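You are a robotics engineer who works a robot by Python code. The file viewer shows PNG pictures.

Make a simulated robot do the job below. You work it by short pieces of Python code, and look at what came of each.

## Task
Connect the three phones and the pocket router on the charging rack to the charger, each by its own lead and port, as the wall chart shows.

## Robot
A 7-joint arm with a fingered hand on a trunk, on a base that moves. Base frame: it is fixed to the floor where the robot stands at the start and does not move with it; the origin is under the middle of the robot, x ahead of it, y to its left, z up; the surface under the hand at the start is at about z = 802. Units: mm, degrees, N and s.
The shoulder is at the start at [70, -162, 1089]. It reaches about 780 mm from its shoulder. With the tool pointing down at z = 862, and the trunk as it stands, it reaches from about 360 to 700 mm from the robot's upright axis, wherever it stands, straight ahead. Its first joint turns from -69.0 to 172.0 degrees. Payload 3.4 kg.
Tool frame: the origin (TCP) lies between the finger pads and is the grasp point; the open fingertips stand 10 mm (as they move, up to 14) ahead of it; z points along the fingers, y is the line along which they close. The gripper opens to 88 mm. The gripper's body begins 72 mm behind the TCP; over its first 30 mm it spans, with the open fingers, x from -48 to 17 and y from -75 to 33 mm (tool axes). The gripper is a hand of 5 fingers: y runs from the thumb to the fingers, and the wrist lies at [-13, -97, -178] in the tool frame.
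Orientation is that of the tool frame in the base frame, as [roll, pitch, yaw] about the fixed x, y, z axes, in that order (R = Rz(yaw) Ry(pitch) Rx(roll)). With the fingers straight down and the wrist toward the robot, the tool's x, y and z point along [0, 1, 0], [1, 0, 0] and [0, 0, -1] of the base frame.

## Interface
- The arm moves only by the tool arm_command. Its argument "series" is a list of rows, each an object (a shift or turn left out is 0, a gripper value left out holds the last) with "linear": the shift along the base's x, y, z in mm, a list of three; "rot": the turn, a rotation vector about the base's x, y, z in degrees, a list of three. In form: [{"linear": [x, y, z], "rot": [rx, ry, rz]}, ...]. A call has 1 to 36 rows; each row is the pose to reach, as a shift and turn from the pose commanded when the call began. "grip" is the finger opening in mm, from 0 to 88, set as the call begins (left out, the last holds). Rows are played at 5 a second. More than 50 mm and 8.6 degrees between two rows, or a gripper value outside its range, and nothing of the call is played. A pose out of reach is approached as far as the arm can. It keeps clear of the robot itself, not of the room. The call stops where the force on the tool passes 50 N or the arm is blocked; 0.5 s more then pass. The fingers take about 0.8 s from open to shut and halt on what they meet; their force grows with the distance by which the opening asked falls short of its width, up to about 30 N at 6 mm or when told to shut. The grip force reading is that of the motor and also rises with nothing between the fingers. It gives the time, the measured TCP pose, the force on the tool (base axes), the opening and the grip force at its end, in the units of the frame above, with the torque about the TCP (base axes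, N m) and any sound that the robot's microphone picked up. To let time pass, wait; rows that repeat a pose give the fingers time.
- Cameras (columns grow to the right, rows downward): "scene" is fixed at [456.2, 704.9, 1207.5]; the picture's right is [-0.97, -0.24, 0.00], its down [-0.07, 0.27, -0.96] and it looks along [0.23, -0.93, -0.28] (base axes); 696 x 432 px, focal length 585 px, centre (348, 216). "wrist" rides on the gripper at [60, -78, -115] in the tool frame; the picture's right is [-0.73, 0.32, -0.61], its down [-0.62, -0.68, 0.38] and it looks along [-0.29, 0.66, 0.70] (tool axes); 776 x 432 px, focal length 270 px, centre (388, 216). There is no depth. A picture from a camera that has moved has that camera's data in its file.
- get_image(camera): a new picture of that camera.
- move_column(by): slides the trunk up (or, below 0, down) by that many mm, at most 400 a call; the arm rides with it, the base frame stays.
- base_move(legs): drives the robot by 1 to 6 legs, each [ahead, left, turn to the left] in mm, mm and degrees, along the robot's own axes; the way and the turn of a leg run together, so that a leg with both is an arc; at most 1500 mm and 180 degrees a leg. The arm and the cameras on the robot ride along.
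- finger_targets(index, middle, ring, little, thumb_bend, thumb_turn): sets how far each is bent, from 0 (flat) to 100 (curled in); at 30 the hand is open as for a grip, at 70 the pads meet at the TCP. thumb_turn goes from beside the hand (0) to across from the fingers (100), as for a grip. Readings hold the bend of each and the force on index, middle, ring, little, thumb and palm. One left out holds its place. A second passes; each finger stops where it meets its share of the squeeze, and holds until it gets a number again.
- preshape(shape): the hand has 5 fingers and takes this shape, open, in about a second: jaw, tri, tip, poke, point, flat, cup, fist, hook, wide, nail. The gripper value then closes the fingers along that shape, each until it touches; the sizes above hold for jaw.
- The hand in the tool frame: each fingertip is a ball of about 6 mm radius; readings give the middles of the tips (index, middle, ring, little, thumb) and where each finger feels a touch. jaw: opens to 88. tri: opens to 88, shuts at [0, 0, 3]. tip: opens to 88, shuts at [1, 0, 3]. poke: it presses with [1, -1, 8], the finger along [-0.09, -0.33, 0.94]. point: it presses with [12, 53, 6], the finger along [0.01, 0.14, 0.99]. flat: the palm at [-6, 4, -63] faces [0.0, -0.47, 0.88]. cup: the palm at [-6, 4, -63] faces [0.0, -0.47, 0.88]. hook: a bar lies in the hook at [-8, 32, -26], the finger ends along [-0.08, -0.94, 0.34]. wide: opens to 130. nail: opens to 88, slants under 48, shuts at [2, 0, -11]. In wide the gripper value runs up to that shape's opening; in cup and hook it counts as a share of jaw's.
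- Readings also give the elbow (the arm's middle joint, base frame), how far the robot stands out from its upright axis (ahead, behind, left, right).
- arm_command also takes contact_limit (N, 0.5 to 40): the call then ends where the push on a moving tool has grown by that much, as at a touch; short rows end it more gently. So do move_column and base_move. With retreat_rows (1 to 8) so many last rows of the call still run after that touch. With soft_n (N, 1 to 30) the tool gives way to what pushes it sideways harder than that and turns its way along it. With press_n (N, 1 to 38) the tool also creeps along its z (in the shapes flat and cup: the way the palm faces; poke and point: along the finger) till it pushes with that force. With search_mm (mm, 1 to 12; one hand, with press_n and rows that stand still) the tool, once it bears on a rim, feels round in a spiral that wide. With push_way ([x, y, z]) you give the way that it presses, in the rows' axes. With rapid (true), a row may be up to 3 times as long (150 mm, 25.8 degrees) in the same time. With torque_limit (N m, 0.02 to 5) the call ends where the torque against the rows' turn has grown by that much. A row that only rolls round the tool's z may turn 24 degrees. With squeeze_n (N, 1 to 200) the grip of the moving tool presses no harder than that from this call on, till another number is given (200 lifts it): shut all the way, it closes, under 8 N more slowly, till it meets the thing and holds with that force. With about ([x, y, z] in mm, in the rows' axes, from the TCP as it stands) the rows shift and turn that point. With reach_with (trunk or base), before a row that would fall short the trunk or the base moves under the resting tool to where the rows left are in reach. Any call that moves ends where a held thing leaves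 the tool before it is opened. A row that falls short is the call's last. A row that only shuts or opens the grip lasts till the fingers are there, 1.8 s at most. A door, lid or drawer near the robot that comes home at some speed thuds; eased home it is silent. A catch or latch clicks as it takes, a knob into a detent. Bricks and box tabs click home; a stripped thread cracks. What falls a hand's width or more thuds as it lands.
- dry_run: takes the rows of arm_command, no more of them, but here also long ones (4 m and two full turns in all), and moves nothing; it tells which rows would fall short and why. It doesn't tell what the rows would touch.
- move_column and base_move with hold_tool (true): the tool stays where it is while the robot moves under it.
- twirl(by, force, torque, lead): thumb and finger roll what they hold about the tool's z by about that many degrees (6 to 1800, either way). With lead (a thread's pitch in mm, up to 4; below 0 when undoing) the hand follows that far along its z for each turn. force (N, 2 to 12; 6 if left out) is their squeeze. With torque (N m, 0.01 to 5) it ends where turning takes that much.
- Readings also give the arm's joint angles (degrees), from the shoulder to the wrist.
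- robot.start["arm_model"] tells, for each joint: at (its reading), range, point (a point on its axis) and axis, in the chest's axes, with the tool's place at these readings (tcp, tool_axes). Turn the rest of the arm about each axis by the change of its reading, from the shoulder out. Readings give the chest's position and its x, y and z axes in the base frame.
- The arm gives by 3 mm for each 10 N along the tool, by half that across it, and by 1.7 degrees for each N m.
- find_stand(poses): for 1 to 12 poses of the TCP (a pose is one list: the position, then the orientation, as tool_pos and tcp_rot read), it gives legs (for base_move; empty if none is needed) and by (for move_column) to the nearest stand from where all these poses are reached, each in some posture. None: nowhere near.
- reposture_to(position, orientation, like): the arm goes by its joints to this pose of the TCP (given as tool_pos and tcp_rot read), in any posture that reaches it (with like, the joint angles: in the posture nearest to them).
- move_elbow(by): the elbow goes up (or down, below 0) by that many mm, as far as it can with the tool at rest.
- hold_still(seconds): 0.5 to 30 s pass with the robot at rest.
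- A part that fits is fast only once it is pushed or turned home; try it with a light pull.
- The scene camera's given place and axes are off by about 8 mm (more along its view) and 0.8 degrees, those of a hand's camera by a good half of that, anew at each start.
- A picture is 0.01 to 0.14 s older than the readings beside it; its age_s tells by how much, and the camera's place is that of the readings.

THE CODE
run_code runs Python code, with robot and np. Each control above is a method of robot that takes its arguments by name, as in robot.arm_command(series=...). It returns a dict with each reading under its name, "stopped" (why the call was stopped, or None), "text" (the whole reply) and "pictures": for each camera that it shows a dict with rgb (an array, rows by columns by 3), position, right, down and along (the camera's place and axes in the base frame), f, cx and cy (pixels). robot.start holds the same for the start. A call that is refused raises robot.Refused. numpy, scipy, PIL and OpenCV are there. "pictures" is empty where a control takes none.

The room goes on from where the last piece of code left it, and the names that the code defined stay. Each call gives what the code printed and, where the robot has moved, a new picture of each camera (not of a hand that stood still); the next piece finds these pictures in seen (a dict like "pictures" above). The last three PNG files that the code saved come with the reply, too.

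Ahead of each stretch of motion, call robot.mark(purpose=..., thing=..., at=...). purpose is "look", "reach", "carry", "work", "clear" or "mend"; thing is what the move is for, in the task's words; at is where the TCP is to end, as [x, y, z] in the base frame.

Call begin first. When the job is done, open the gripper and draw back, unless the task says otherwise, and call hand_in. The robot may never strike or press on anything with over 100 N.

Request:
begin()

```text
The code runs in /workdir/runs/start0.
time: 0.0
tool_pos: [505.8, -210.2, 1088.8]
tcp_rot: [179.9, -0.1, 90.0]
ft_force: [0.5, 0.2, -0.6]
torque: [-0.02, 0.0, 0.0]
gripper_width: 87.6
finger_force: 0.1
shape: jaw
bend: [30.0, 30.0, 30.0, 30.0, 30.0, 97.0]
finger forces: [0.1, 0.0, 0.0, 0.0, 0.0, 0.0]
fingertips: [[5.3, 49.1, 2.1], [-8.0, 49.5, 3.4], [-22.9, 50.1, -0.5], [-35.6, 48.2, -16.3], [0.5, -49.2, 0.9]]
joint angles: [122.9, 56.4, -96.9, 106.9, -95.3, 80.8, -129.0]
elbow: [236.9, -400.5, 1193.7]
trunk travel left (down, up): [-575.0, 365.0]
robot x, y, heading: [1.7, -0.3, 0.0]
stands out: [570.0, 261.0, 261.0, 473.0]
chest position: [0.1, -2.0, 1087.8]
chest axes: [[1.0, 0.0, -0.0006], [0.0, 1.0, 0.0019], [0.0006, -0.0019, 1.0]]
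at 0 s; pictures: scene, wrist
```

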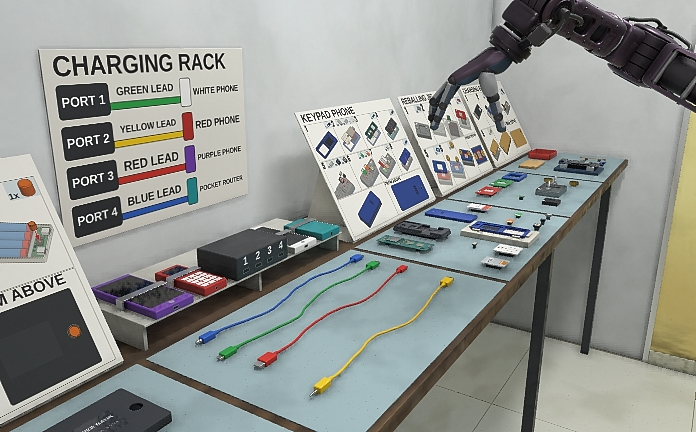

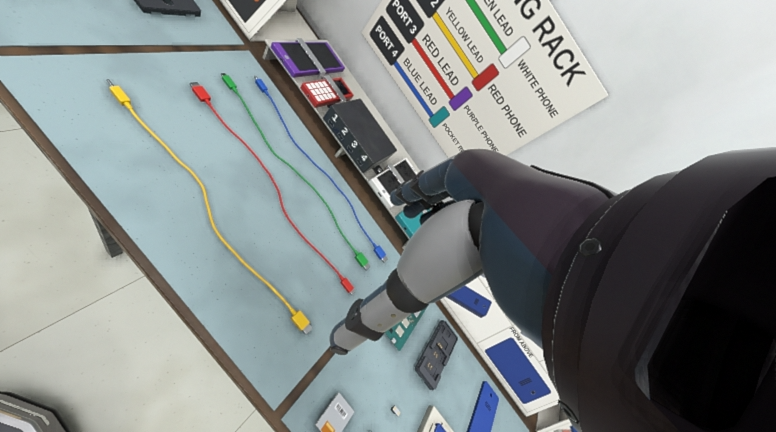

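```python
import numpy as np, cv2
from PIL import Image
print(robot.start.keys())
for k,v in robot.start.items():
    if k not in('pictures','text'): print(k, v)
P=robot.start['pictures']
for k,v in P.items():
    print(k,{a:b for a,b in v.items() if a!='rgb'})
def crop(p,x0,y0,x1,y1,s,name):
    im=Image.fromarray(np.asarray(p['rgb']).astype(np.uint8)).crop((x0,y0,x1,y1)).resize((int((x1-x0)*s),int((y1-y0)*s)),Image.LANCZOS); im.save(name)
crop(P['scene'],80,200,360,350,5,'a.png')
crop(P['scene'],180,240,480,410,5,'b.png')
crop(P['wrist'],80,20,440,350,4,'c.png')
```

```text
dict_keys(['stopped', 'text', 'time', 'tool_pos', 'tcp_rot', 'ft_force', 'torque', 'gripper_width', 'finger_force', 'shape', 'bend', 'finger forces', 'fingertips', 'joint angles', 'elbow', 'trunk travel left (down, up)', 'robot x, y, heading', 'stands out', 'chest position', 'chest axes', 'pictures', 'arm_model'])
stopped None
time 0.0
tool_pos [505.8, -210.2, 1088.8]
tcp_rot [179.9, -0.1, 90.0]
ft_force [0.5, 0.2, -0.6]
torque [-0.02, 0.0, 0.0]
gripper_width 87.6
finger_force 0.1
shape jaw
bend [30.0, 30.0, 30.0, 30.0, 30.0, 97.0]
finger forces [0.1, 0.0, 0.0, 0.0, 0.0, 0.0]
fingertips [[5.3, 49.1, 2.1], [-8.0, 49.5, 3.4], [-22.9, 50.1, -0.5], [-35.6, 48.2, -16.3], [0.5, -49.2, 0.9]]
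joint angles [122.9, 56.4, -96.9, 106.9, -95.3, 80.8, -129.0]
elbow [236.9, -400.5, 1193.7]
trunk travel left (down, up) [-575.0, 365.0]
robot x, y, heading [1.7, -0.3, 0.0]
stands out [570.0, 261.0, 261.0, 473.0]
chest position [0.1, -2.0, 1087.8]
chest axes [[1.0, 0.0, -0.0006], [0.0, 1.0, 0.0019], [0.0006, -0.0019, 1.0]]
arm_model {'at': [122.85, 56.42, -96.87, 106.94, -95.28, 80.84, -128.95], 'range': [[-66.0, 170.0], [-23.0, 147.0], [-147.0, 147.0], [2.0, 144.0], [-164.0, 164.0], [-81.0, 81.0], [-172.0, 172.0]], 'point': [[69.3, -93.0, 0.2], [69.3, -159.6, 0.4], [112.4, -236.8, 28.3], [234.4, -401.1, 103.5], [302.8, -355.1, 135.1], [407.8, -218.7, 178.5], [440.9, -218.8, 134.6]], 'axis': [[0.0, -1.0, 0.0019], [0.543, -0.0016, -0.8397], [0.4644, -0.8326, 0.3019], [-0.4555, 0.0678, 0.8877], [0.5913, 0.7684, 0.2447], [-0.6208, 0.6274, -0.4702], [0.6024, -0.0022, -0.7982]], 'slides': [False, False, False, False, False, False, False], 'tcp': [504.8, -206.6, 0.8], 'tool_axes': [[0.0, 1.0, -0.0028], [1.0, 0.0, 0.0007], [0.0007, -0.0028, -1.0]]}
scene {'position': array([ 456.2,  704.9, 1207.5]), 'right': array([-0.9707, -0.2403,  0.    ]), 'down': array([-0.0677,  0.2736, -0.9594]), 'along': array([ 0.2305, -0.9313, -0.2819]), 'f': 584.7, 'cx': 348.0, 'cy': 216.0, 'age_s': 0.034}
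wrist {'position': array([ 430. , -150.3, 1204.1]), 'right': array([ 0.3226, -0.727 ,  0.6062]), 'down': array([-0.6827, -0.6224, -0.383 ]), 'along': array([ 0.6556, -0.2903, -0.6971]), 'f': 269.7, 'cx': 388.0, 'cy': 216.0, 'age_s': 0.022}
at 0 s; pictures: a.png, b.png, c.png
```

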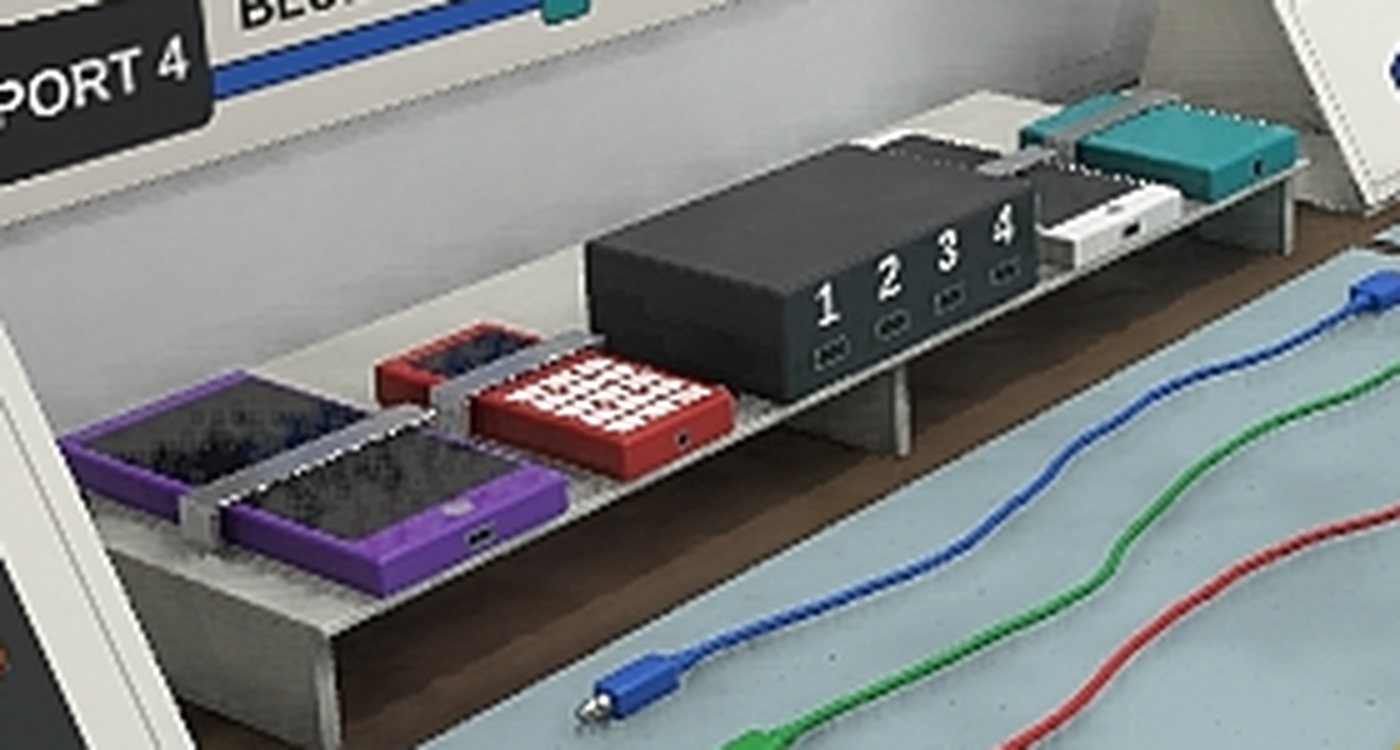

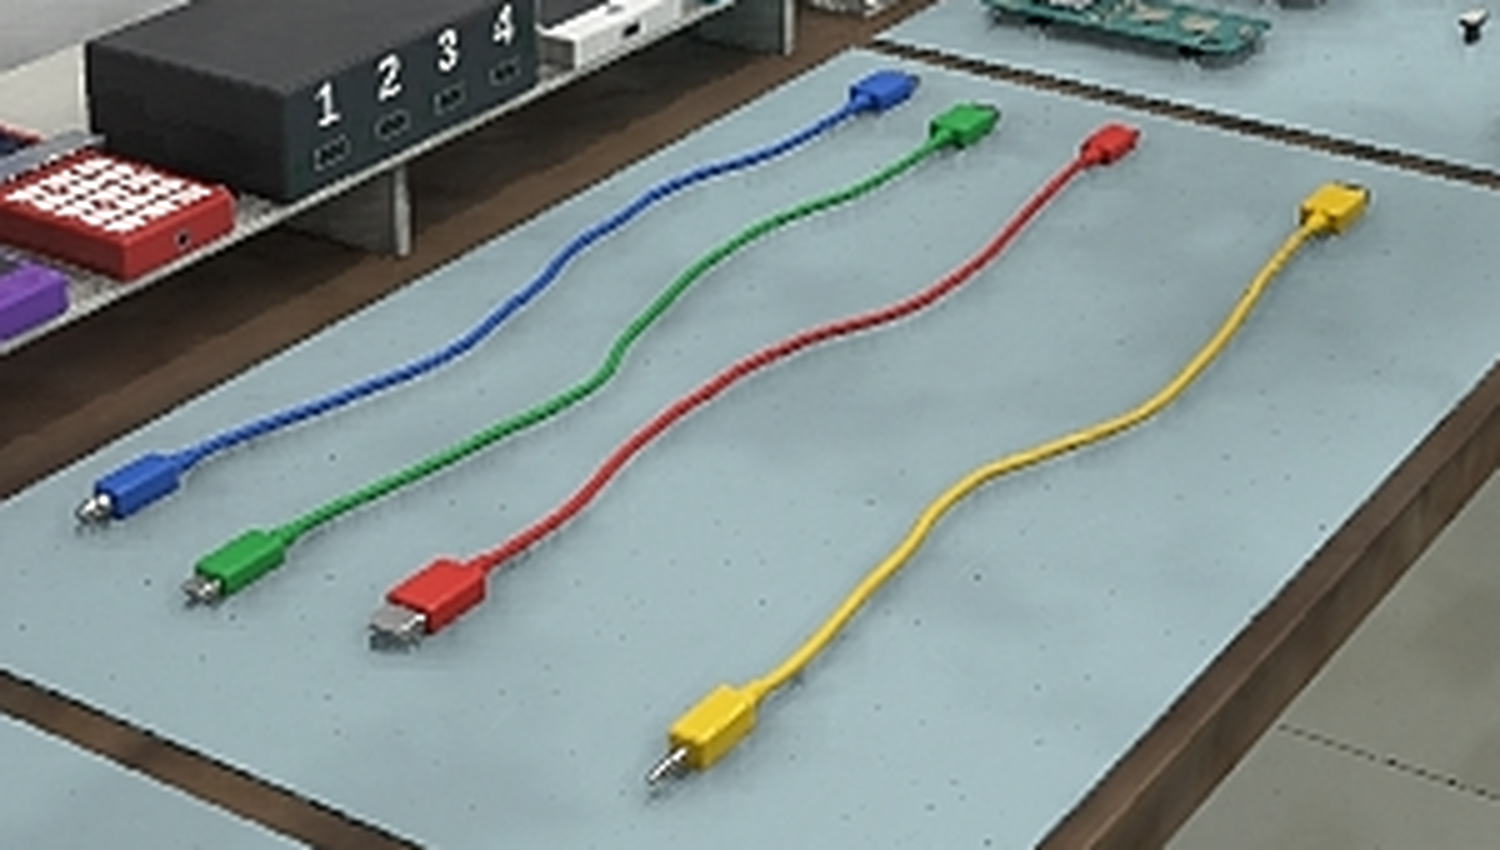

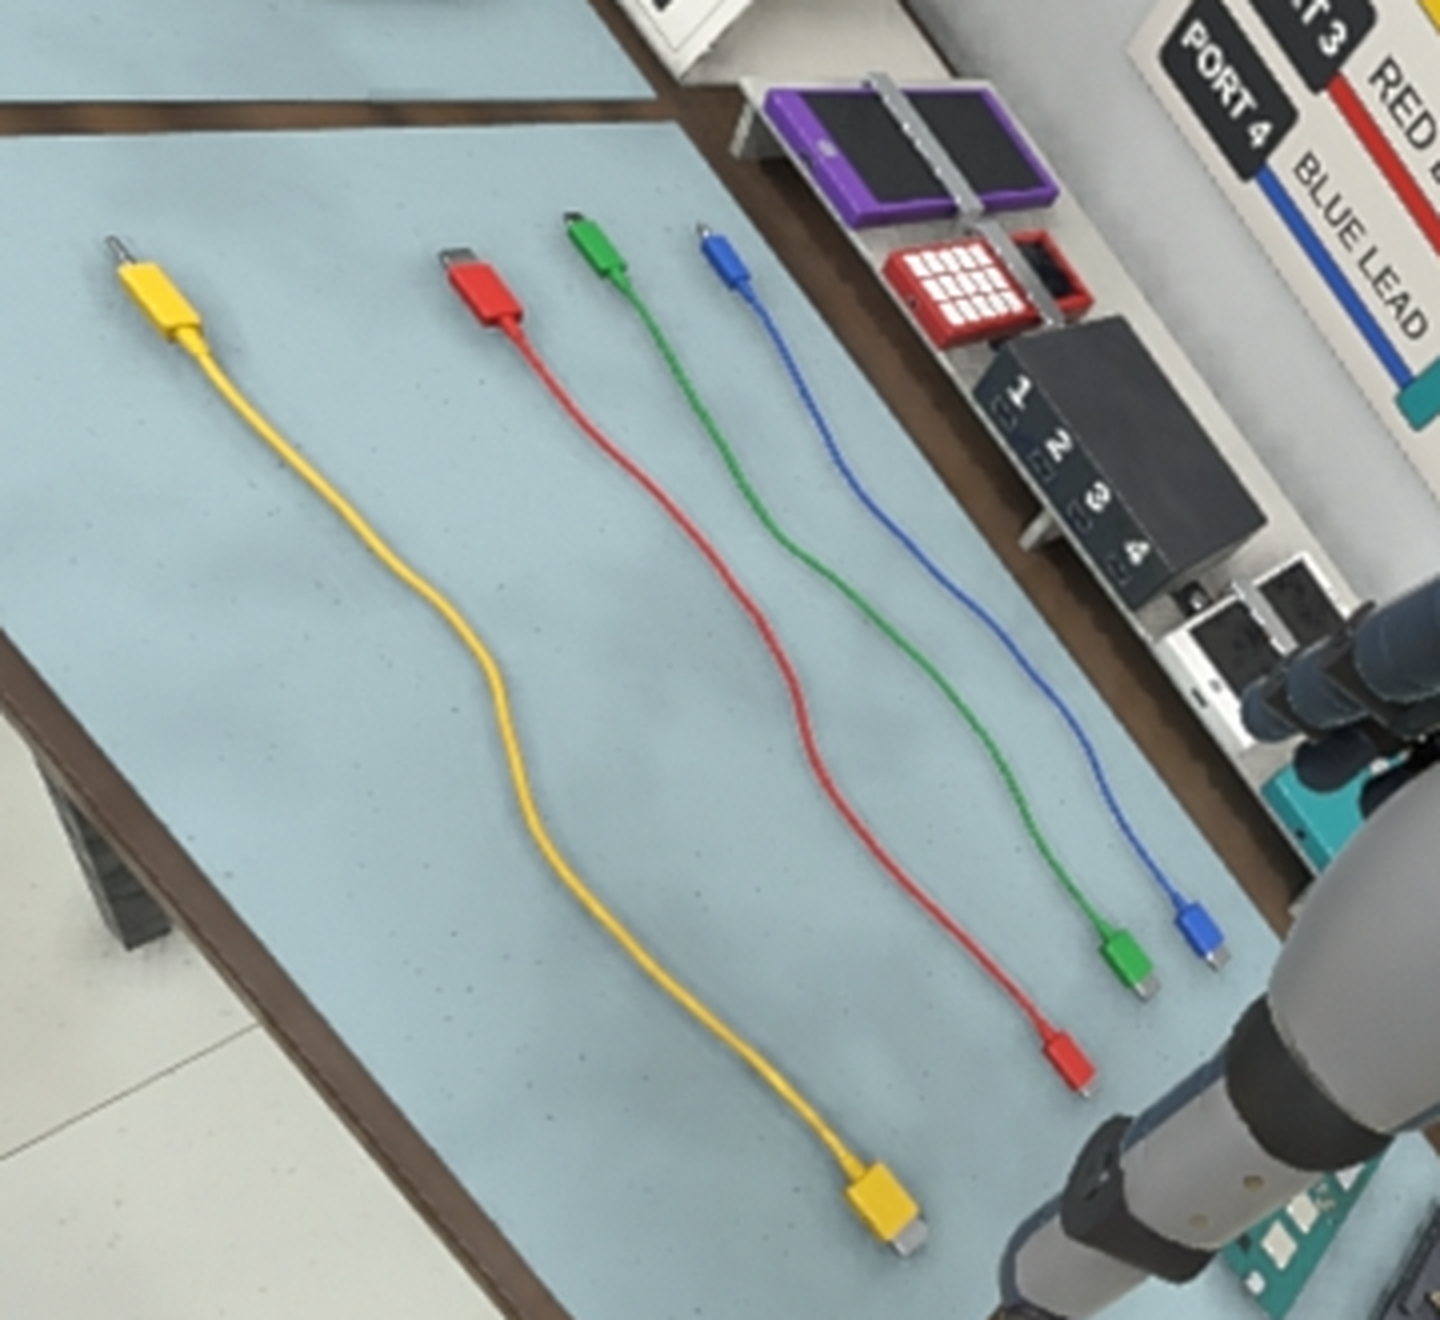

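```python
from scipy.spatial.transform import Rotation as Rot
def ray(p,u,v):
    d=np.array(p['along'])+np.array(p['right'])*(u-p['cx'])/p['f']+np.array(p['down'])*(v-p['cy'])/p['f']
    return np.array(p['position'],float),d/np.linalg.norm(d)
def onz(p,u,v,z):
    o,d=ray(p,u,v); return o+d*(z-o[2])/d[2]
def onx(p,u,v,x):
    o,d=ray(p,u,v); return o+d*(x-o[0])/d[0]
def tri(obs):
    A=np.zeros((3,3));b=np.zeros(3)
    for p,u,v in obs:
        o,d=ray(p,u,v);M=np.eye(3)-np.outer(d,d);A+=M;b+=M@o
    X=np.linalg.solve(A,b)
    e=[np.linalg.norm(np.cross(X-ray(p,u,v)[0],ray(p,u,v)[1])) for p,u,v in obs]
    return X,e
def proj(p,X):
    q=np.array(X,float)-np.array(p['position']);z=q@np.array(p['along'])
    return np.array([p['cx']+p['f']*(q@np.array(p['right']))/z,p['cy']+p['f']*(q@np.array(p['down']))/z])
np.set_printoptions(precision=2,suppress=True,linewidth=150)
S=P['scene'];W=P['wrist']
A=lambda x,y:(80+x/5,200+y/5)
B=lambda x,y:(180+x/5,240+y/5)
C=lambda x,y:(80+x/4,20+y/4)
pts={'blueL':(B(137,482),C(726,262)),'greenL':(B(240,558),C(595,245)),'redL':(B(437,592),C(485,292)),'yelL':(B(713,722),C(158,298)),
'blueR':(B(882,88),C(1200,932)),'greenR':(B(962,122),C(1127,958)),'redR':(B(1108,143),C(1070,1061)),'yelR':(B(1335,205),C(882,1202)),
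'p1':(A(830,354),C(1003,413)),'p2':(A(892,325),C(1040,464)),'p3':(A(950,298),C(1079,516)),'p4':(A(1005,271),C(1118,568)),
'purple':(A(481,537),C(806,157)),'redph':(A(683,439),C(911,301)),'white':(A(1131,229),C(1199,698)),'router':(A(1258,166),C(1301,833))}
for k,(a,b) in pts.items():
    X,e=tri([(S,*a),(W,*b)]);print(k,X,np.round(e,1),onz(S,*a,808),onz(W,*b,808))
ims=[robot.get_image(camera='scene') for i in range(2)]
print(ims[0].keys())
a=ims[0]['pictures']['scene']['rgb'].astype(float);b=ims[1]['pictures']['scene']['rgb'].astype(float)
print(np.std(a-b),ims[0].get('time'),ims[1].get('time'))
```

```text
blueL [835.44  22.24 810.59] [4.9 4.9] [831.14  24.   808.  ] [845.26  24.76 808.  ]
greenL [790.    53.23 809.95] [5.8 5.8] [784.12  56.6  808.  ] [799.74  56.05 808.  ]
redL [732.87  56.   809.44] [6.8 6.8] [725.72  60.55 808.  ] [742.6   58.62 808.  ]
yelL [645.67  97.72 809.01] [8. 8.] [637.39 102.26 808.  ] [655.42 100.36 808.  ]
blueR [ 700.22 -326.73  816.99] [6.8 6.8] [ 697.77 -339.36  808.  ] [ 715.03 -333.03  808.  ]
greenR [ 664.3  -299.81  816.73] [7.8 7.8] [ 660.07 -310.86  808.  ] [ 678.97 -305.24  808.  ]
redR [ 610.29 -298.4   813.89] [8.8 8.8] [ 603.13 -302.74  808.  ] [ 622.97 -302.64  808.  ]
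yelR [ 526.5 -259.9  812.6] [10.7 10.7] [ 516.47 -263.19  808.  ] [ 538.86 -262.65  808.  ]
p1 [ 831.11 -111.77  859.46] [4.5 4.5] [ 878.99 -223.14  808.  ] [ 899.06 -105.75  808.  ]
p2 [ 820.71 -138.48  860.53] [4.7 4.7] [ 868.13 -256.13  808.  ] [ 888.73 -136.72  808.  ]
p3 [ 811.24 -166.2   860.98] [5. 5.] [ 857.4  -288.47  808.  ] [ 878.8  -169.06  808.  ]
p4 [ 801.8  -194.09  861.65] [5.1 5.1] [ 847.27 -322.18  808.  ] [ 868.77 -201.72  808.  ]
purple [878.84  24.89 852.04] [4.5 4.5] [923.47 -51.71 808.  ] [943.24  48.63 808.  ]
redph [852.66 -49.51 853.55] [4.4 4.4] [ 896.3  -138.35  808.  ] [915.46 -35.46 808.  ]
white [ 777.39 -259.62  856.88] [5.2 5.2] [ 814.21 -382.23  808.  ] [ 834.8  -276.59  808.  ]
router [ 750.11 -333.57  860.32] [5.9 5.9] [ 785.64 -475.75  808.  ] [ 808.22 -364.3   808.  ]
dict_keys(['stopped', 'text', 'taken', 'pictures'])
1.0789577326766773 None None
at 0 s; pictures: none, as the robot has not moved
```

```python
def avg(cam,n=6):
    L=[robot.get_image(camera=cam)['pictures'][cam] for i in range(n)]
    p=dict(L[0]);p['rgb']=np.mean([l['rgb'].astype(float) for l in L],0);return p
S0=avg('scene');W0=avg('wrist')
def crop(p,x0,y0,x1,y1,s,name=None,gam=1.0,grid=None):
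    a=np.asarray(p['rgb']).astype(np.float32)
    a=255*(np.clip(a,0,255)/255)**gam
    M=np.array([[s,0,s*(0.5-x0)-0.5],[0,s,s*(0.5-y0)-0.5]],np.float32)
    im=cv2.warpAffine(a,M,(int((x1-x0)*s),int((y1-y0)*s)),flags=cv2.INTER_CUBIC)
    im=np.clip(im,0,255).astype(np.uint8)
    if name: Image.fromarray(im).save(name)
    return im
crop(S0,410,0,696,150,5,'a.png',0.6)
crop(S0,190,210,350,300,9,'b.png',0.7)
crop(S0,185,320,345,405,9,'c.png',0.9)
print(W0['position'],W0['along'],W['position'],W['along'])
```

```text
[ 430.  -150.3 1204.1] [ 0.66 -0.29 -0.7 ] [ 430.  -150.3 1204.1] [ 0.66 -0.29 -0.7 ]
at 0 s; pictures: a.png, b.png, c.png
```

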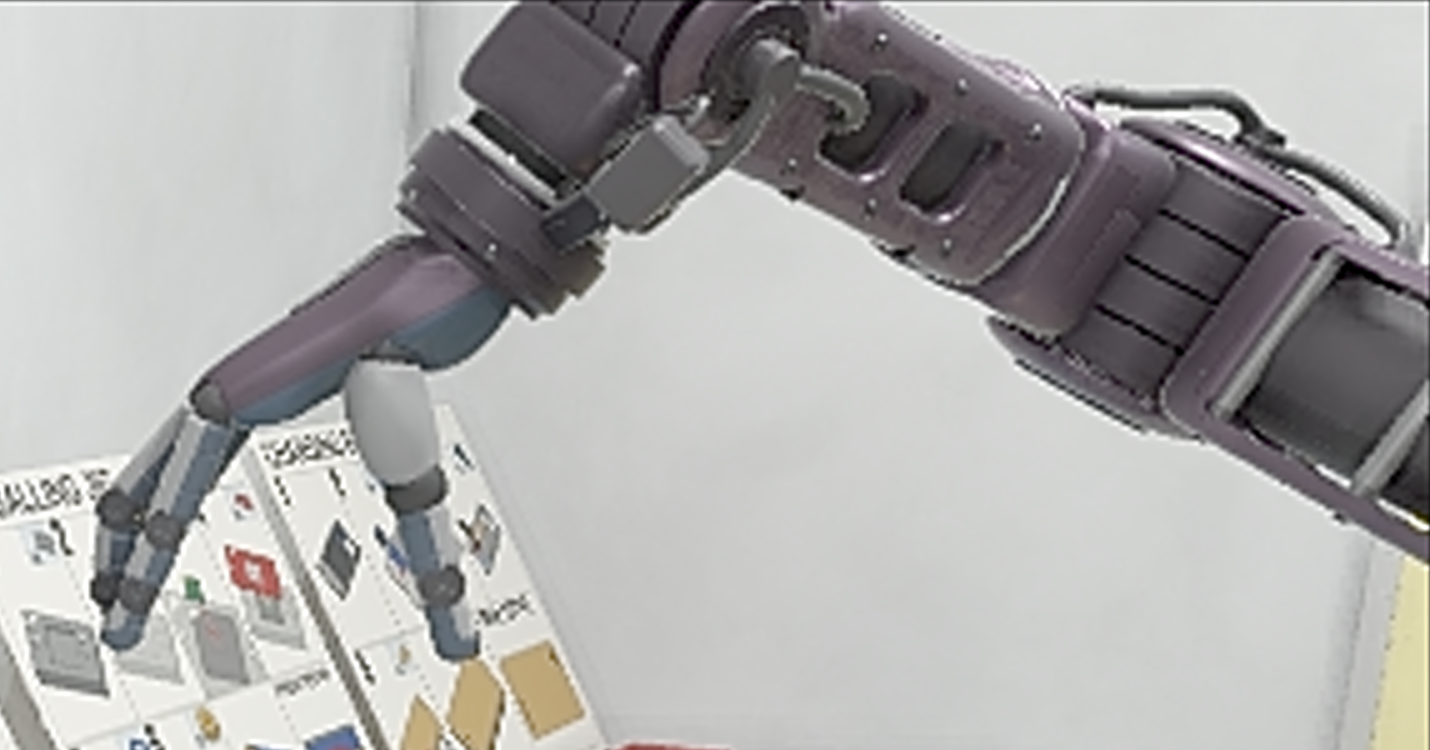

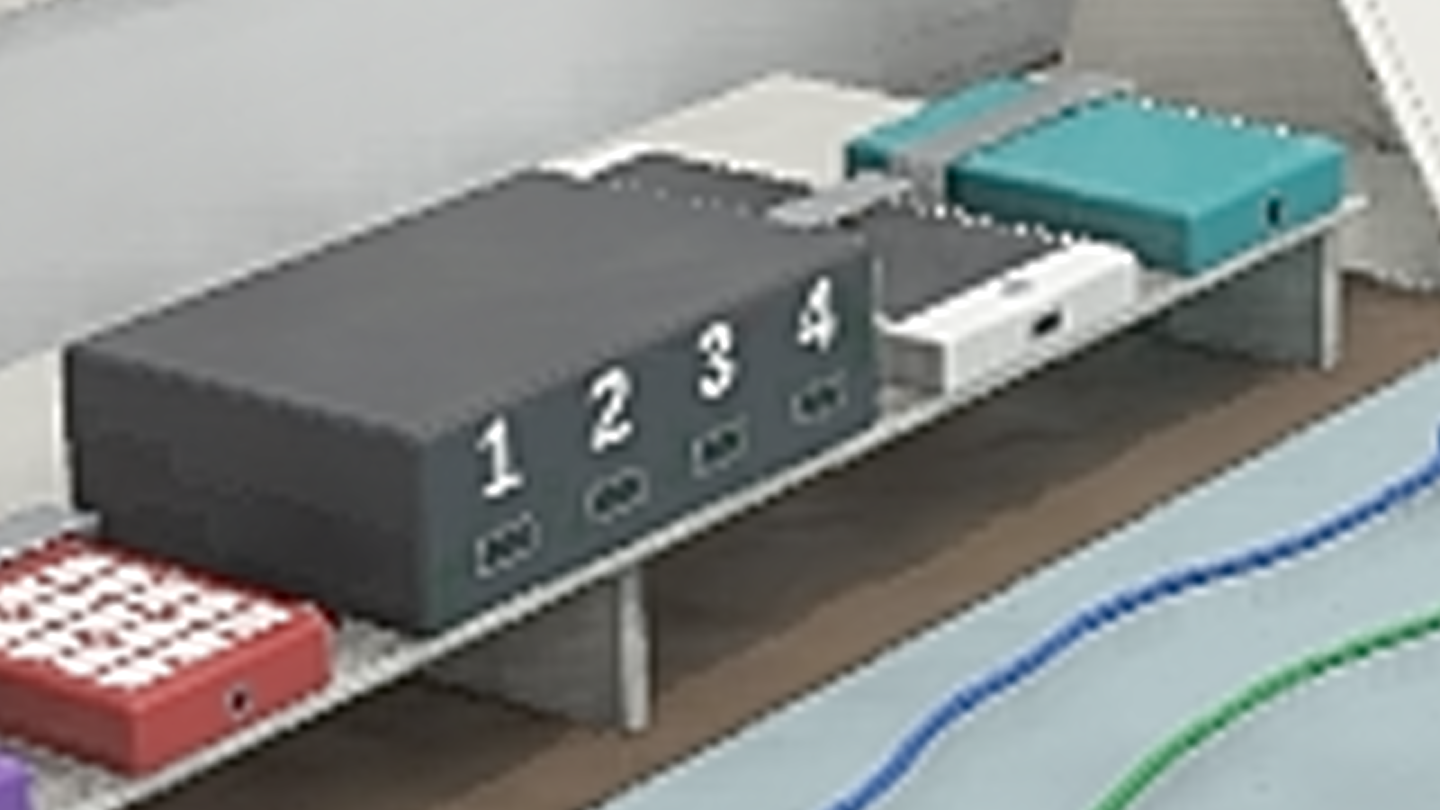

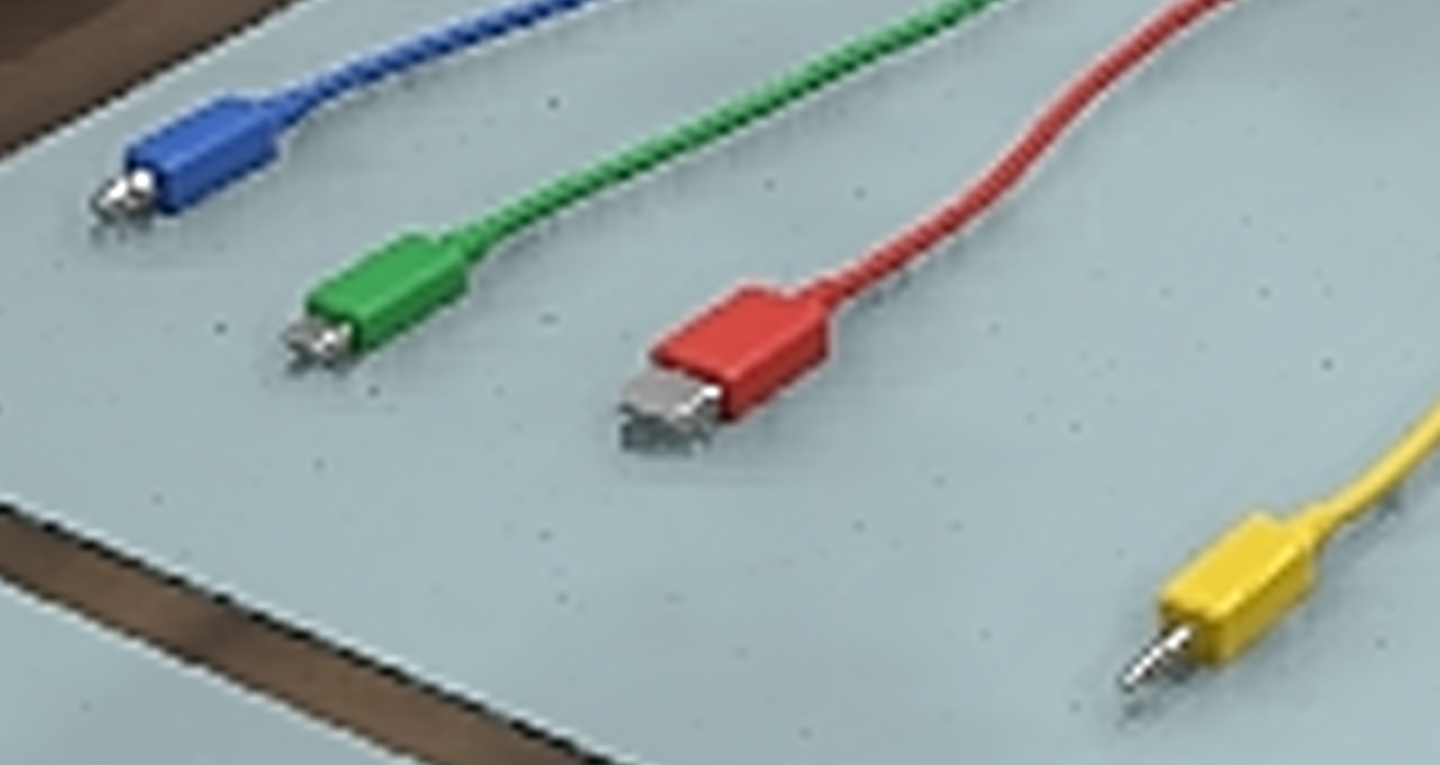

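```python
from scipy.optimize import least_squares
AM=robot.start['arm_model']
q_at=np.array(AM['at']);AX=np.array(AM['axis']);AX/=np.linalg.norm(AX,axis=1)[:,None];PT=np.array(AM['point']);RNG=np.array(AM['range'])
T0=np.array(AM['tcp']);R0=np.array(AM['tool_axes']).T
u_,s_,v_=np.linalg.svd(R0);R0=u_@v_
def rodr(a,t):
    K=np.array([[0,-a[2],a[1]],[a[2],0,-a[0]],[-a[1],a[0],0]]);return np.eye(3)+np.sin(t)*K+(1-np.cos(t))*K@K
def fk(q,full=False):
    R=np.eye(3);p=np.zeros(3);pts=[];axs=[]
    for i in range(7):
        pts.append(R@PT[i]+p);axs.append(R@AX[i])
        Ri=rodr(AX[i],np.radians(q[i]-q_at[i]));p=R@(PT[i]-Ri@PT[i])+p;R=R@Ri
    if full:return R@T0+p,R@R0,np.array(pts),np.array(axs)
    return R@T0+p,R@R0
def Rof(rpy): return Rot.from_euler('xyz',rpy,degrees=True).as_matrix()
def rpyof(R): return Rot.from_matrix(R).as_euler('xyz',degrees=True)
print(fk(q_at))
# bench
for nm,(u,v) in {'edge1':(0,117),'edge2':(275,415),'edge3':(140,267)}.items(): print(nm,onz(W,u,v,802))
for nm,(u,v) in {'e1':(388,430),'e2':(505,283),'e3':(627,159)}.items(): print(nm,onz(S,u,v,802))
print('leg',onz(W,115,255,0),onz(S,527,431,100),onz(S,585,353,0))
for nm,pp in {'yelR':[(848,1190),(882,1162),(920,1212),(884,1243),(905,1256),(925,1240)],'greenR':[(1102,948),(1125,928),(1153,968),(1132,987),(1143,1000),(1159,988)],'blueR':[(1176,922),(1197,902),(1225,942),(1204,962),(1214,970),(1229,957)],'redR':[(1044,1050),(1065,1032),(1095,1073),(1075,1092),(1085,1099),(1097,1090)],'redL':[(446,268),(484,260),(522,312),(488,322),(441,252),(470,248)]}.items():
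    Q=np.array([onz(W,*C(*p),810) for p in pp]);print(nm,[round(np.linalg.norm(Q[a]-Q[b]),1) for a,b in[(0,1),(1,2),(2,3),(3,0),(4,5)]],np.linalg.norm((Q[4]+Q[5]-Q[2]-Q[3])/2))
crop(W0,270,230,400,345,11,'a.png')
crop(W0,95,60,290,125,7,'b.png')
crop(S0,335,245,465,300,11,'c.png')
```

```text
(array([ 504.8, -206.6,    0.8]), array([[ 0.,  1.,  0.],
       [ 1.,  0., -0.],
       [-0.,  0., -1.]]))
edge1 [554.43 126.67 802.  ]
edge2 [ 435.44 -295.32  802.  ]
edge3 [499.65 -71.36 802.  ]
e1 [545.44 161.96 802.  ]
e2 [ 416.97 -293.2   802.  ]
e3 [  -30.49 -1604.11   802.  ]
leg [633.02 163.12   0.  ] [ 296.42 -873.01  100.  ] [   30.05 -1593.82     0.  ]
yelR [np.float64(14.7), np.float64(22.6), np.float64(15.9), np.float64(22.2), np.float64(8.6)] 8.533748925843037
greenR [np.float64(16.5), np.float64(22.2), np.float64(15.3), np.float64(21.9), np.float64(10.9)] 8.257403880844684
blueR [np.float64(17.7), np.float64(23.7), np.float64(17.7), np.float64(23.1), np.float64(12.2)] 6.411051082203849
redR [np.float64(12.7), np.float64(21.3), np.float64(12.6), np.float64(21.5), np.float64(7.0)] 5.4750302877895765
redL [np.float64(15.3), np.float64(24.3), np.float64(14.5), np.float64(24.8), np.float64(11.0)] 30.949850024820876
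at 0 s; pictures: a.png, b.png, c.png
```

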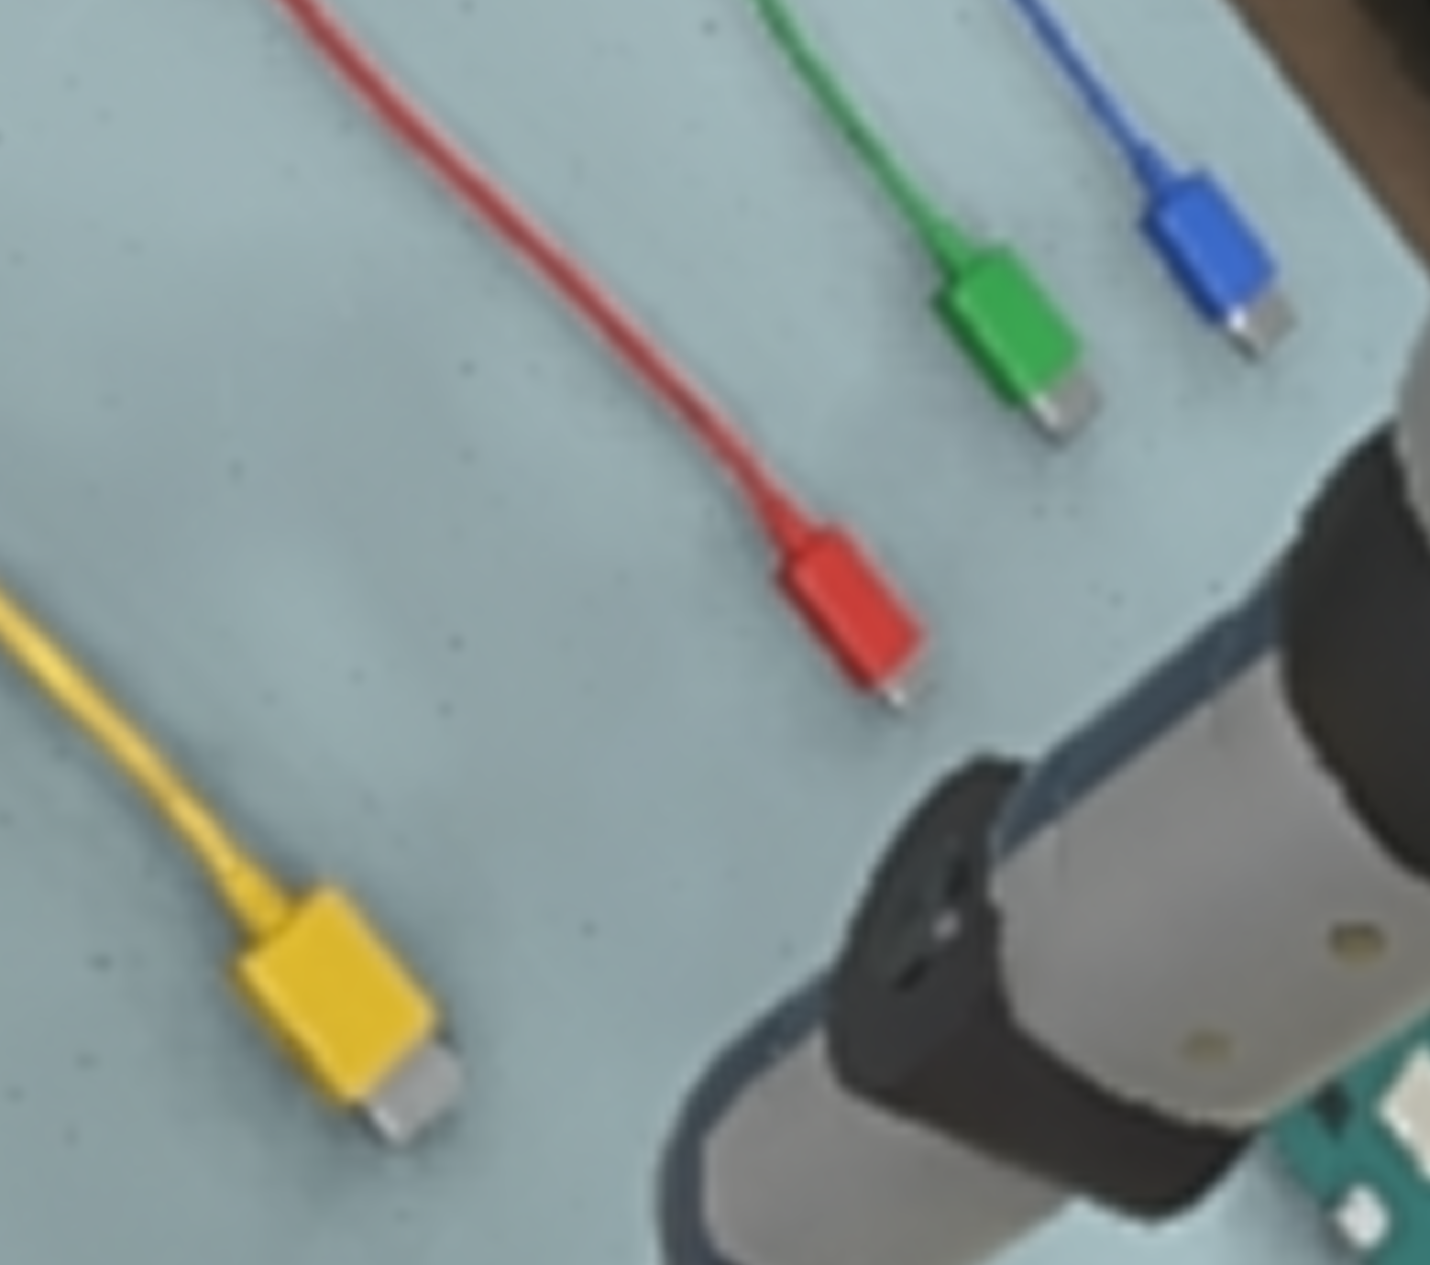

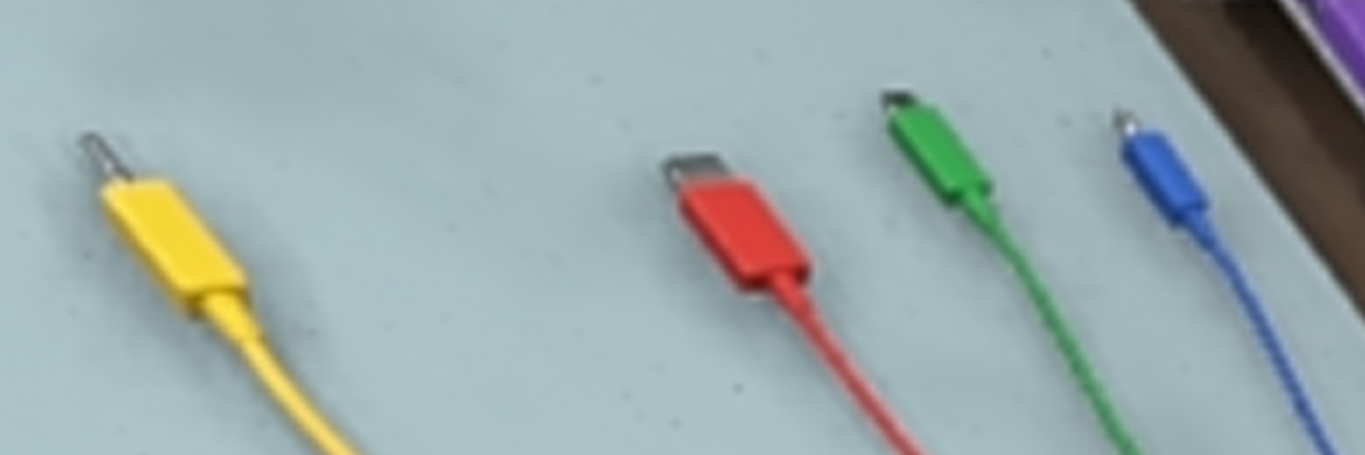

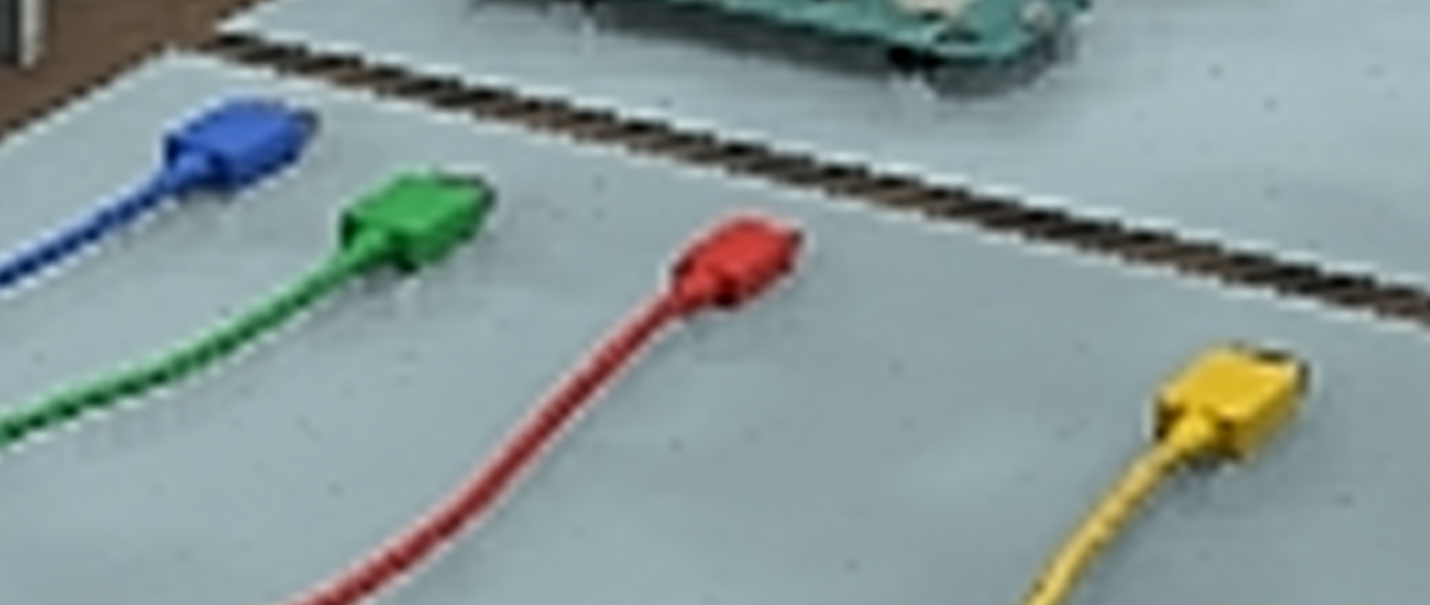

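```python
import time
TH=np.radians(-18.5)
Nn=np.array([np.cos(TH),np.sin(TH),0]);Tt=np.array([-np.sin(TH),np.cos(TH),0]);Zz=np.array([0,0,1.])
def Rz(a): return Rot.from_euler('z',a,degrees=True).as_matrix()
def Rtool(yaw,tilt=0):
    # x along yaw, z down; tilt>0 leans the hand back (away from +x)
    return Rz(yaw)@np.diag([1,-1,-1.])@Rot.from_euler('y',tilt,degrees=True).as_matrix()
print(Rtool(0,30))
def ik(p,R,q0,it=60,marg=5,center=0.02):
    q=np.array(q0,float);lo=RNG[:,0]+marg;hi=RNG[:,1]-marg;q=np.clip(q,lo,hi)
    for k in range(it):
        pp,RR,pts,axs=fk(q,True)
        e=np.r_[(p-pp)/200,Rot.from_matrix(R@RR.T).as_rotvec()]
        if np.linalg.norm(e)<2e-3: return q,True
        J=np.vstack([np.cross(axs,pp-pts).T/200,axs.T])
        act=np.ones(7,bool)
        for _ in range(3):
            Ja=J*act
            dq=Ja.T@np.linalg.solve(Ja@Ja.T+1e-3*np.eye(6),e)
            bad=((q<=lo+1e-6)&(dq<0))|((q>=hi-1e-6)&(dq>0))
            if not (bad&act).any():break
            act&=~bad
        dq=np.degrees(dq);m=np.abs(dq).max()
        if m>20:dq*=20/m
        q=np.clip(q+dq,lo,hi)
    return q,False
rs=np.random.RandomState(0)
def ikm(p,R,seeds):
    for s in seeds:
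        q,ok=ik(p,R,s,40)
        if ok:return q
    return None
seeds=[q_at]+[RNG[:,0]+(RNG[:,1]-RNG[:,0])*rs.uniform(.15,.85,7) for i in range(5)]
PL={k:tri([(S,*a),(W,*b)])[0] for k,(a,b) in pts.items()}
for k,v in PL.items(): print(k,round(v@Nn),round(v@Tt),round(v[2]))
def tochest(p,R,st):
    n,t,h,z=st;c=n*Nn+t*Tt+z*Zz;Rh=Rz(h)
    return Rh.T@(p-c),Rh.T@R
t0=time.time()
for st in [(200,t,h,z) for t in(150,300) for h in(-18,15) for z in (1090,1250,1400)]:
    out=''
    for k,v in PL.items():
        if k.endswith('L'):R=Rtool(72);p=np.r_[v[:2],806]
        elif k.endswith('R'):R=Rtool(-108);p=np.r_[v[:2],806]
        else:R=Rtool(-19);p=v-15*Nn
        out+='1' if ikm(*tochest(p,R,st),seeds) is not None else '0'
        if k in('yelL','yelR','p4'):out+=' '
    print(st,out,round(time.time()-t0))
```

```text
[[ 0.87  0.    0.5 ]
 [ 0.   -1.    0.  ]
 [ 0.5   0.   -0.87]]
blueL 785 286 811
greenL 732 301 810
redL 677 286 809
yelL 581 298 809
blueR 768 -88 817
greenR 725 -74 817
redR 673 -89 814
yelR 582 -79 813
p1 824 158 859
p2 822 129 861
p3 822 100 861
p4 822 70 862
purple 826 302 852
redph 824 224 854
white 820 0 857
router 817 -78 860
(200, 150, -18, 1090) 1111 0000 0000 0000 3
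(200, 150, -18, 1250) 0111 0001 0000 0001 5
(200, 150, -18, 1400) 0001 0000 0000 0000 8
(200, 150, 15, 1090) 1111 0011 1101 0111 9
(200, 150, 15, 1250) 1111 0011 1111 0111 10
(200, 150, 15, 1400) 0111 0001 0000 0000 13
(200, 300, -18, 1090) 1111 0001 0000 0001 16
(200, 300, -18, 1250) 1111 0001 0111 0010 18
(200, 300, -18, 1400) 0101 0000 0000 0000 21
(200, 300, 15, 1090) 1110 0011 1111 1111 23
(200, 300, 15, 1250) 1110 0001 1111 1111 24
(200, 300, 15, 1400) 1101 0000 0000 0000 27
at 0 s; pictures: none, as the robot has not moved
```

```python
def fkv(Q):
    n=len(Q);R=np.tile(np.eye(3),(n,1,1));p=np.zeros((n,3));pts=np.zeros((n,7,3));axs=np.zeros((n,7,3))
    for i in range(7):
        pts[:,i]=R@PT[i]+p;axs[:,i]=R@AX[i];a=AX[i]
        K=np.array([[0,-a[2],a[1]],[a[2],0,-a[0]],[-a[1],a[0],0]]);t=np.radians(Q[:,i]-q_at[i])[:,None,None]
        Ri=np.eye(3)+np.sin(t)*K+(1-np.cos(t))*(K@K)
        p=np.einsum('nij,nj->ni',R,PT[i]-Ri@PT[i])+p;R=R@Ri
    return R@T0+p,R@R0,pts,axs
def ikv(Pp,Rr,Q,it=50,marg=5):
    lo=RNG[:,0]+marg;hi=RNG[:,1]-marg;Q=np.clip(Q.copy(),lo,hi);ok=np.zeros(len(Q),bool)
    for k in range(it):
        I=np.where(~ok)[0]
        if len(I)==0:break
        q=Q[I];pp,RR,pts,axs=fkv(q)
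        e=np.c_[(Pp[I]-pp)/200,Rot.from_matrix(Rr[I]@RR.transpose(0,2,1)).as_rotvec()]
        d=np.linalg.norm(e,axis=1)<3e-3;ok[I[d]]=True
        J=np.concatenate([np.cross(axs,pp[:,None]-pts)/200,axs],2).transpose(0,2,1)
        act=np.ones((len(I),7))
        for _ in range(2):
            Ja=J*act[:,None,:]
            dq=np.einsum('nij,ni->nj',Ja,np.linalg.solve(Ja@Ja.transpose(0,2,1)+1e-3*np.eye(6),e[...,None])[...,0])
            act=act*~(((q<=lo+1e-6)&(dq<0))|((q>=hi-1e-6)&(dq>0)))
        dq=np.degrees(dq);m=np.abs(dq).max(1,keepdims=True);dq*=np.minimum(1,20/(m+1e-9));dq[d]=0
        Q[I]=np.clip(q+dq,lo,hi)
    return Q,ok
def posesA(tilt):
    L=[]
    for k,v in PL.items():
        if k.endswith('L'):L.append((np.r_[v[:2],806],Rtool(72,tilt)))
        elif k.endswith('R'):L.append((np.r_[v[:2],806],Rtool(-108,tilt)))
        else:L.append((v-15*Nn,Rtool(-19,tilt)))
    return L
def scan(stands,L,seeds):
    Pp=[];Rr=[];Q=[]
    for st in stands:
        for p,R in L:
            a,b=tochest(p,R,st)
            for s in seeds:Pp.append(a);Rr.append(b);Q.append(s)
    Q,ok=ikv(np.array(Pp),np.array(Rr),np.array(Q))
    return Q.reshape(len(stands),len(L),len(seeds),7),ok.reshape(len(stands),len(L),len(seeds))
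t0=time.time()
stands=[(n,t,h,z) for n in (230,) for t in(0,100,200,300) for h in(-18,10,35,60) for z in (1090,1180,1270)]
for tilt in (0,25):
    Q,ok=scan(stands,posesA(tilt),seeds[:4]);o=ok.any(2)
    print('tilt',tilt,time.time()-t0)
    for i in np.argsort(-o.sum(1))[:10]:print(stands[i],''.join('01'[int(x)]+(' ' if j%4==3 else '') for j,x in enumerate(o[i])))
```

```text
tilt 0 1.2119042873382568
(230, 100, 60, 1270) 1111 0111 1111 1111 
(230, 200, 35, 1270) 1111 0111 1111 1111 
(230, 0, 60, 1090) 1110 1111 1111 0111 
(230, 0, 35, 1090) 1111 1111 1111 0011 
(230, 100, 35, 1180) 1100 1111 1111 1111 
(230, 100, 35, 1270) 1111 0111 1111 0111 
(230, 0, 35, 1270) 1111 1111 1111 0011 
(230, 0, 35, 1180) 1111 1111 1111 0011 
(230, 200, 60, 1270) 1111 0011 1111 1111 
(230, 200, 35, 1180) 1100 0111 1111 1111 
tilt 25 2.6123385429382324
(230, 0, 60, 1180) 1111 1111 1111 1111 
(230, 0, 60, 1090) 1110 1111 1111 1111 
(230, 100, 35, 1270) 1111 0111 1111 1111 
(230, 100, 60, 1180) 1110 1111 1111 1111 
(230, 200, 35, 1270) 1111 0111 1111 1111 
(230, 200, 35, 1180) 1110 1111 1111 0111 
(230, 0, 60, 1270) 1111 0011 1111 1111 
(230, 100, 60, 1090) 1100 1111 1111 1111 
(230, 200, 10, 1270) 1111 0111 1111 0111 
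(230, 300, 35, 1090) 1100 1111 1111 1111
at 0 s; pictures: none, as the robot has not moved
```

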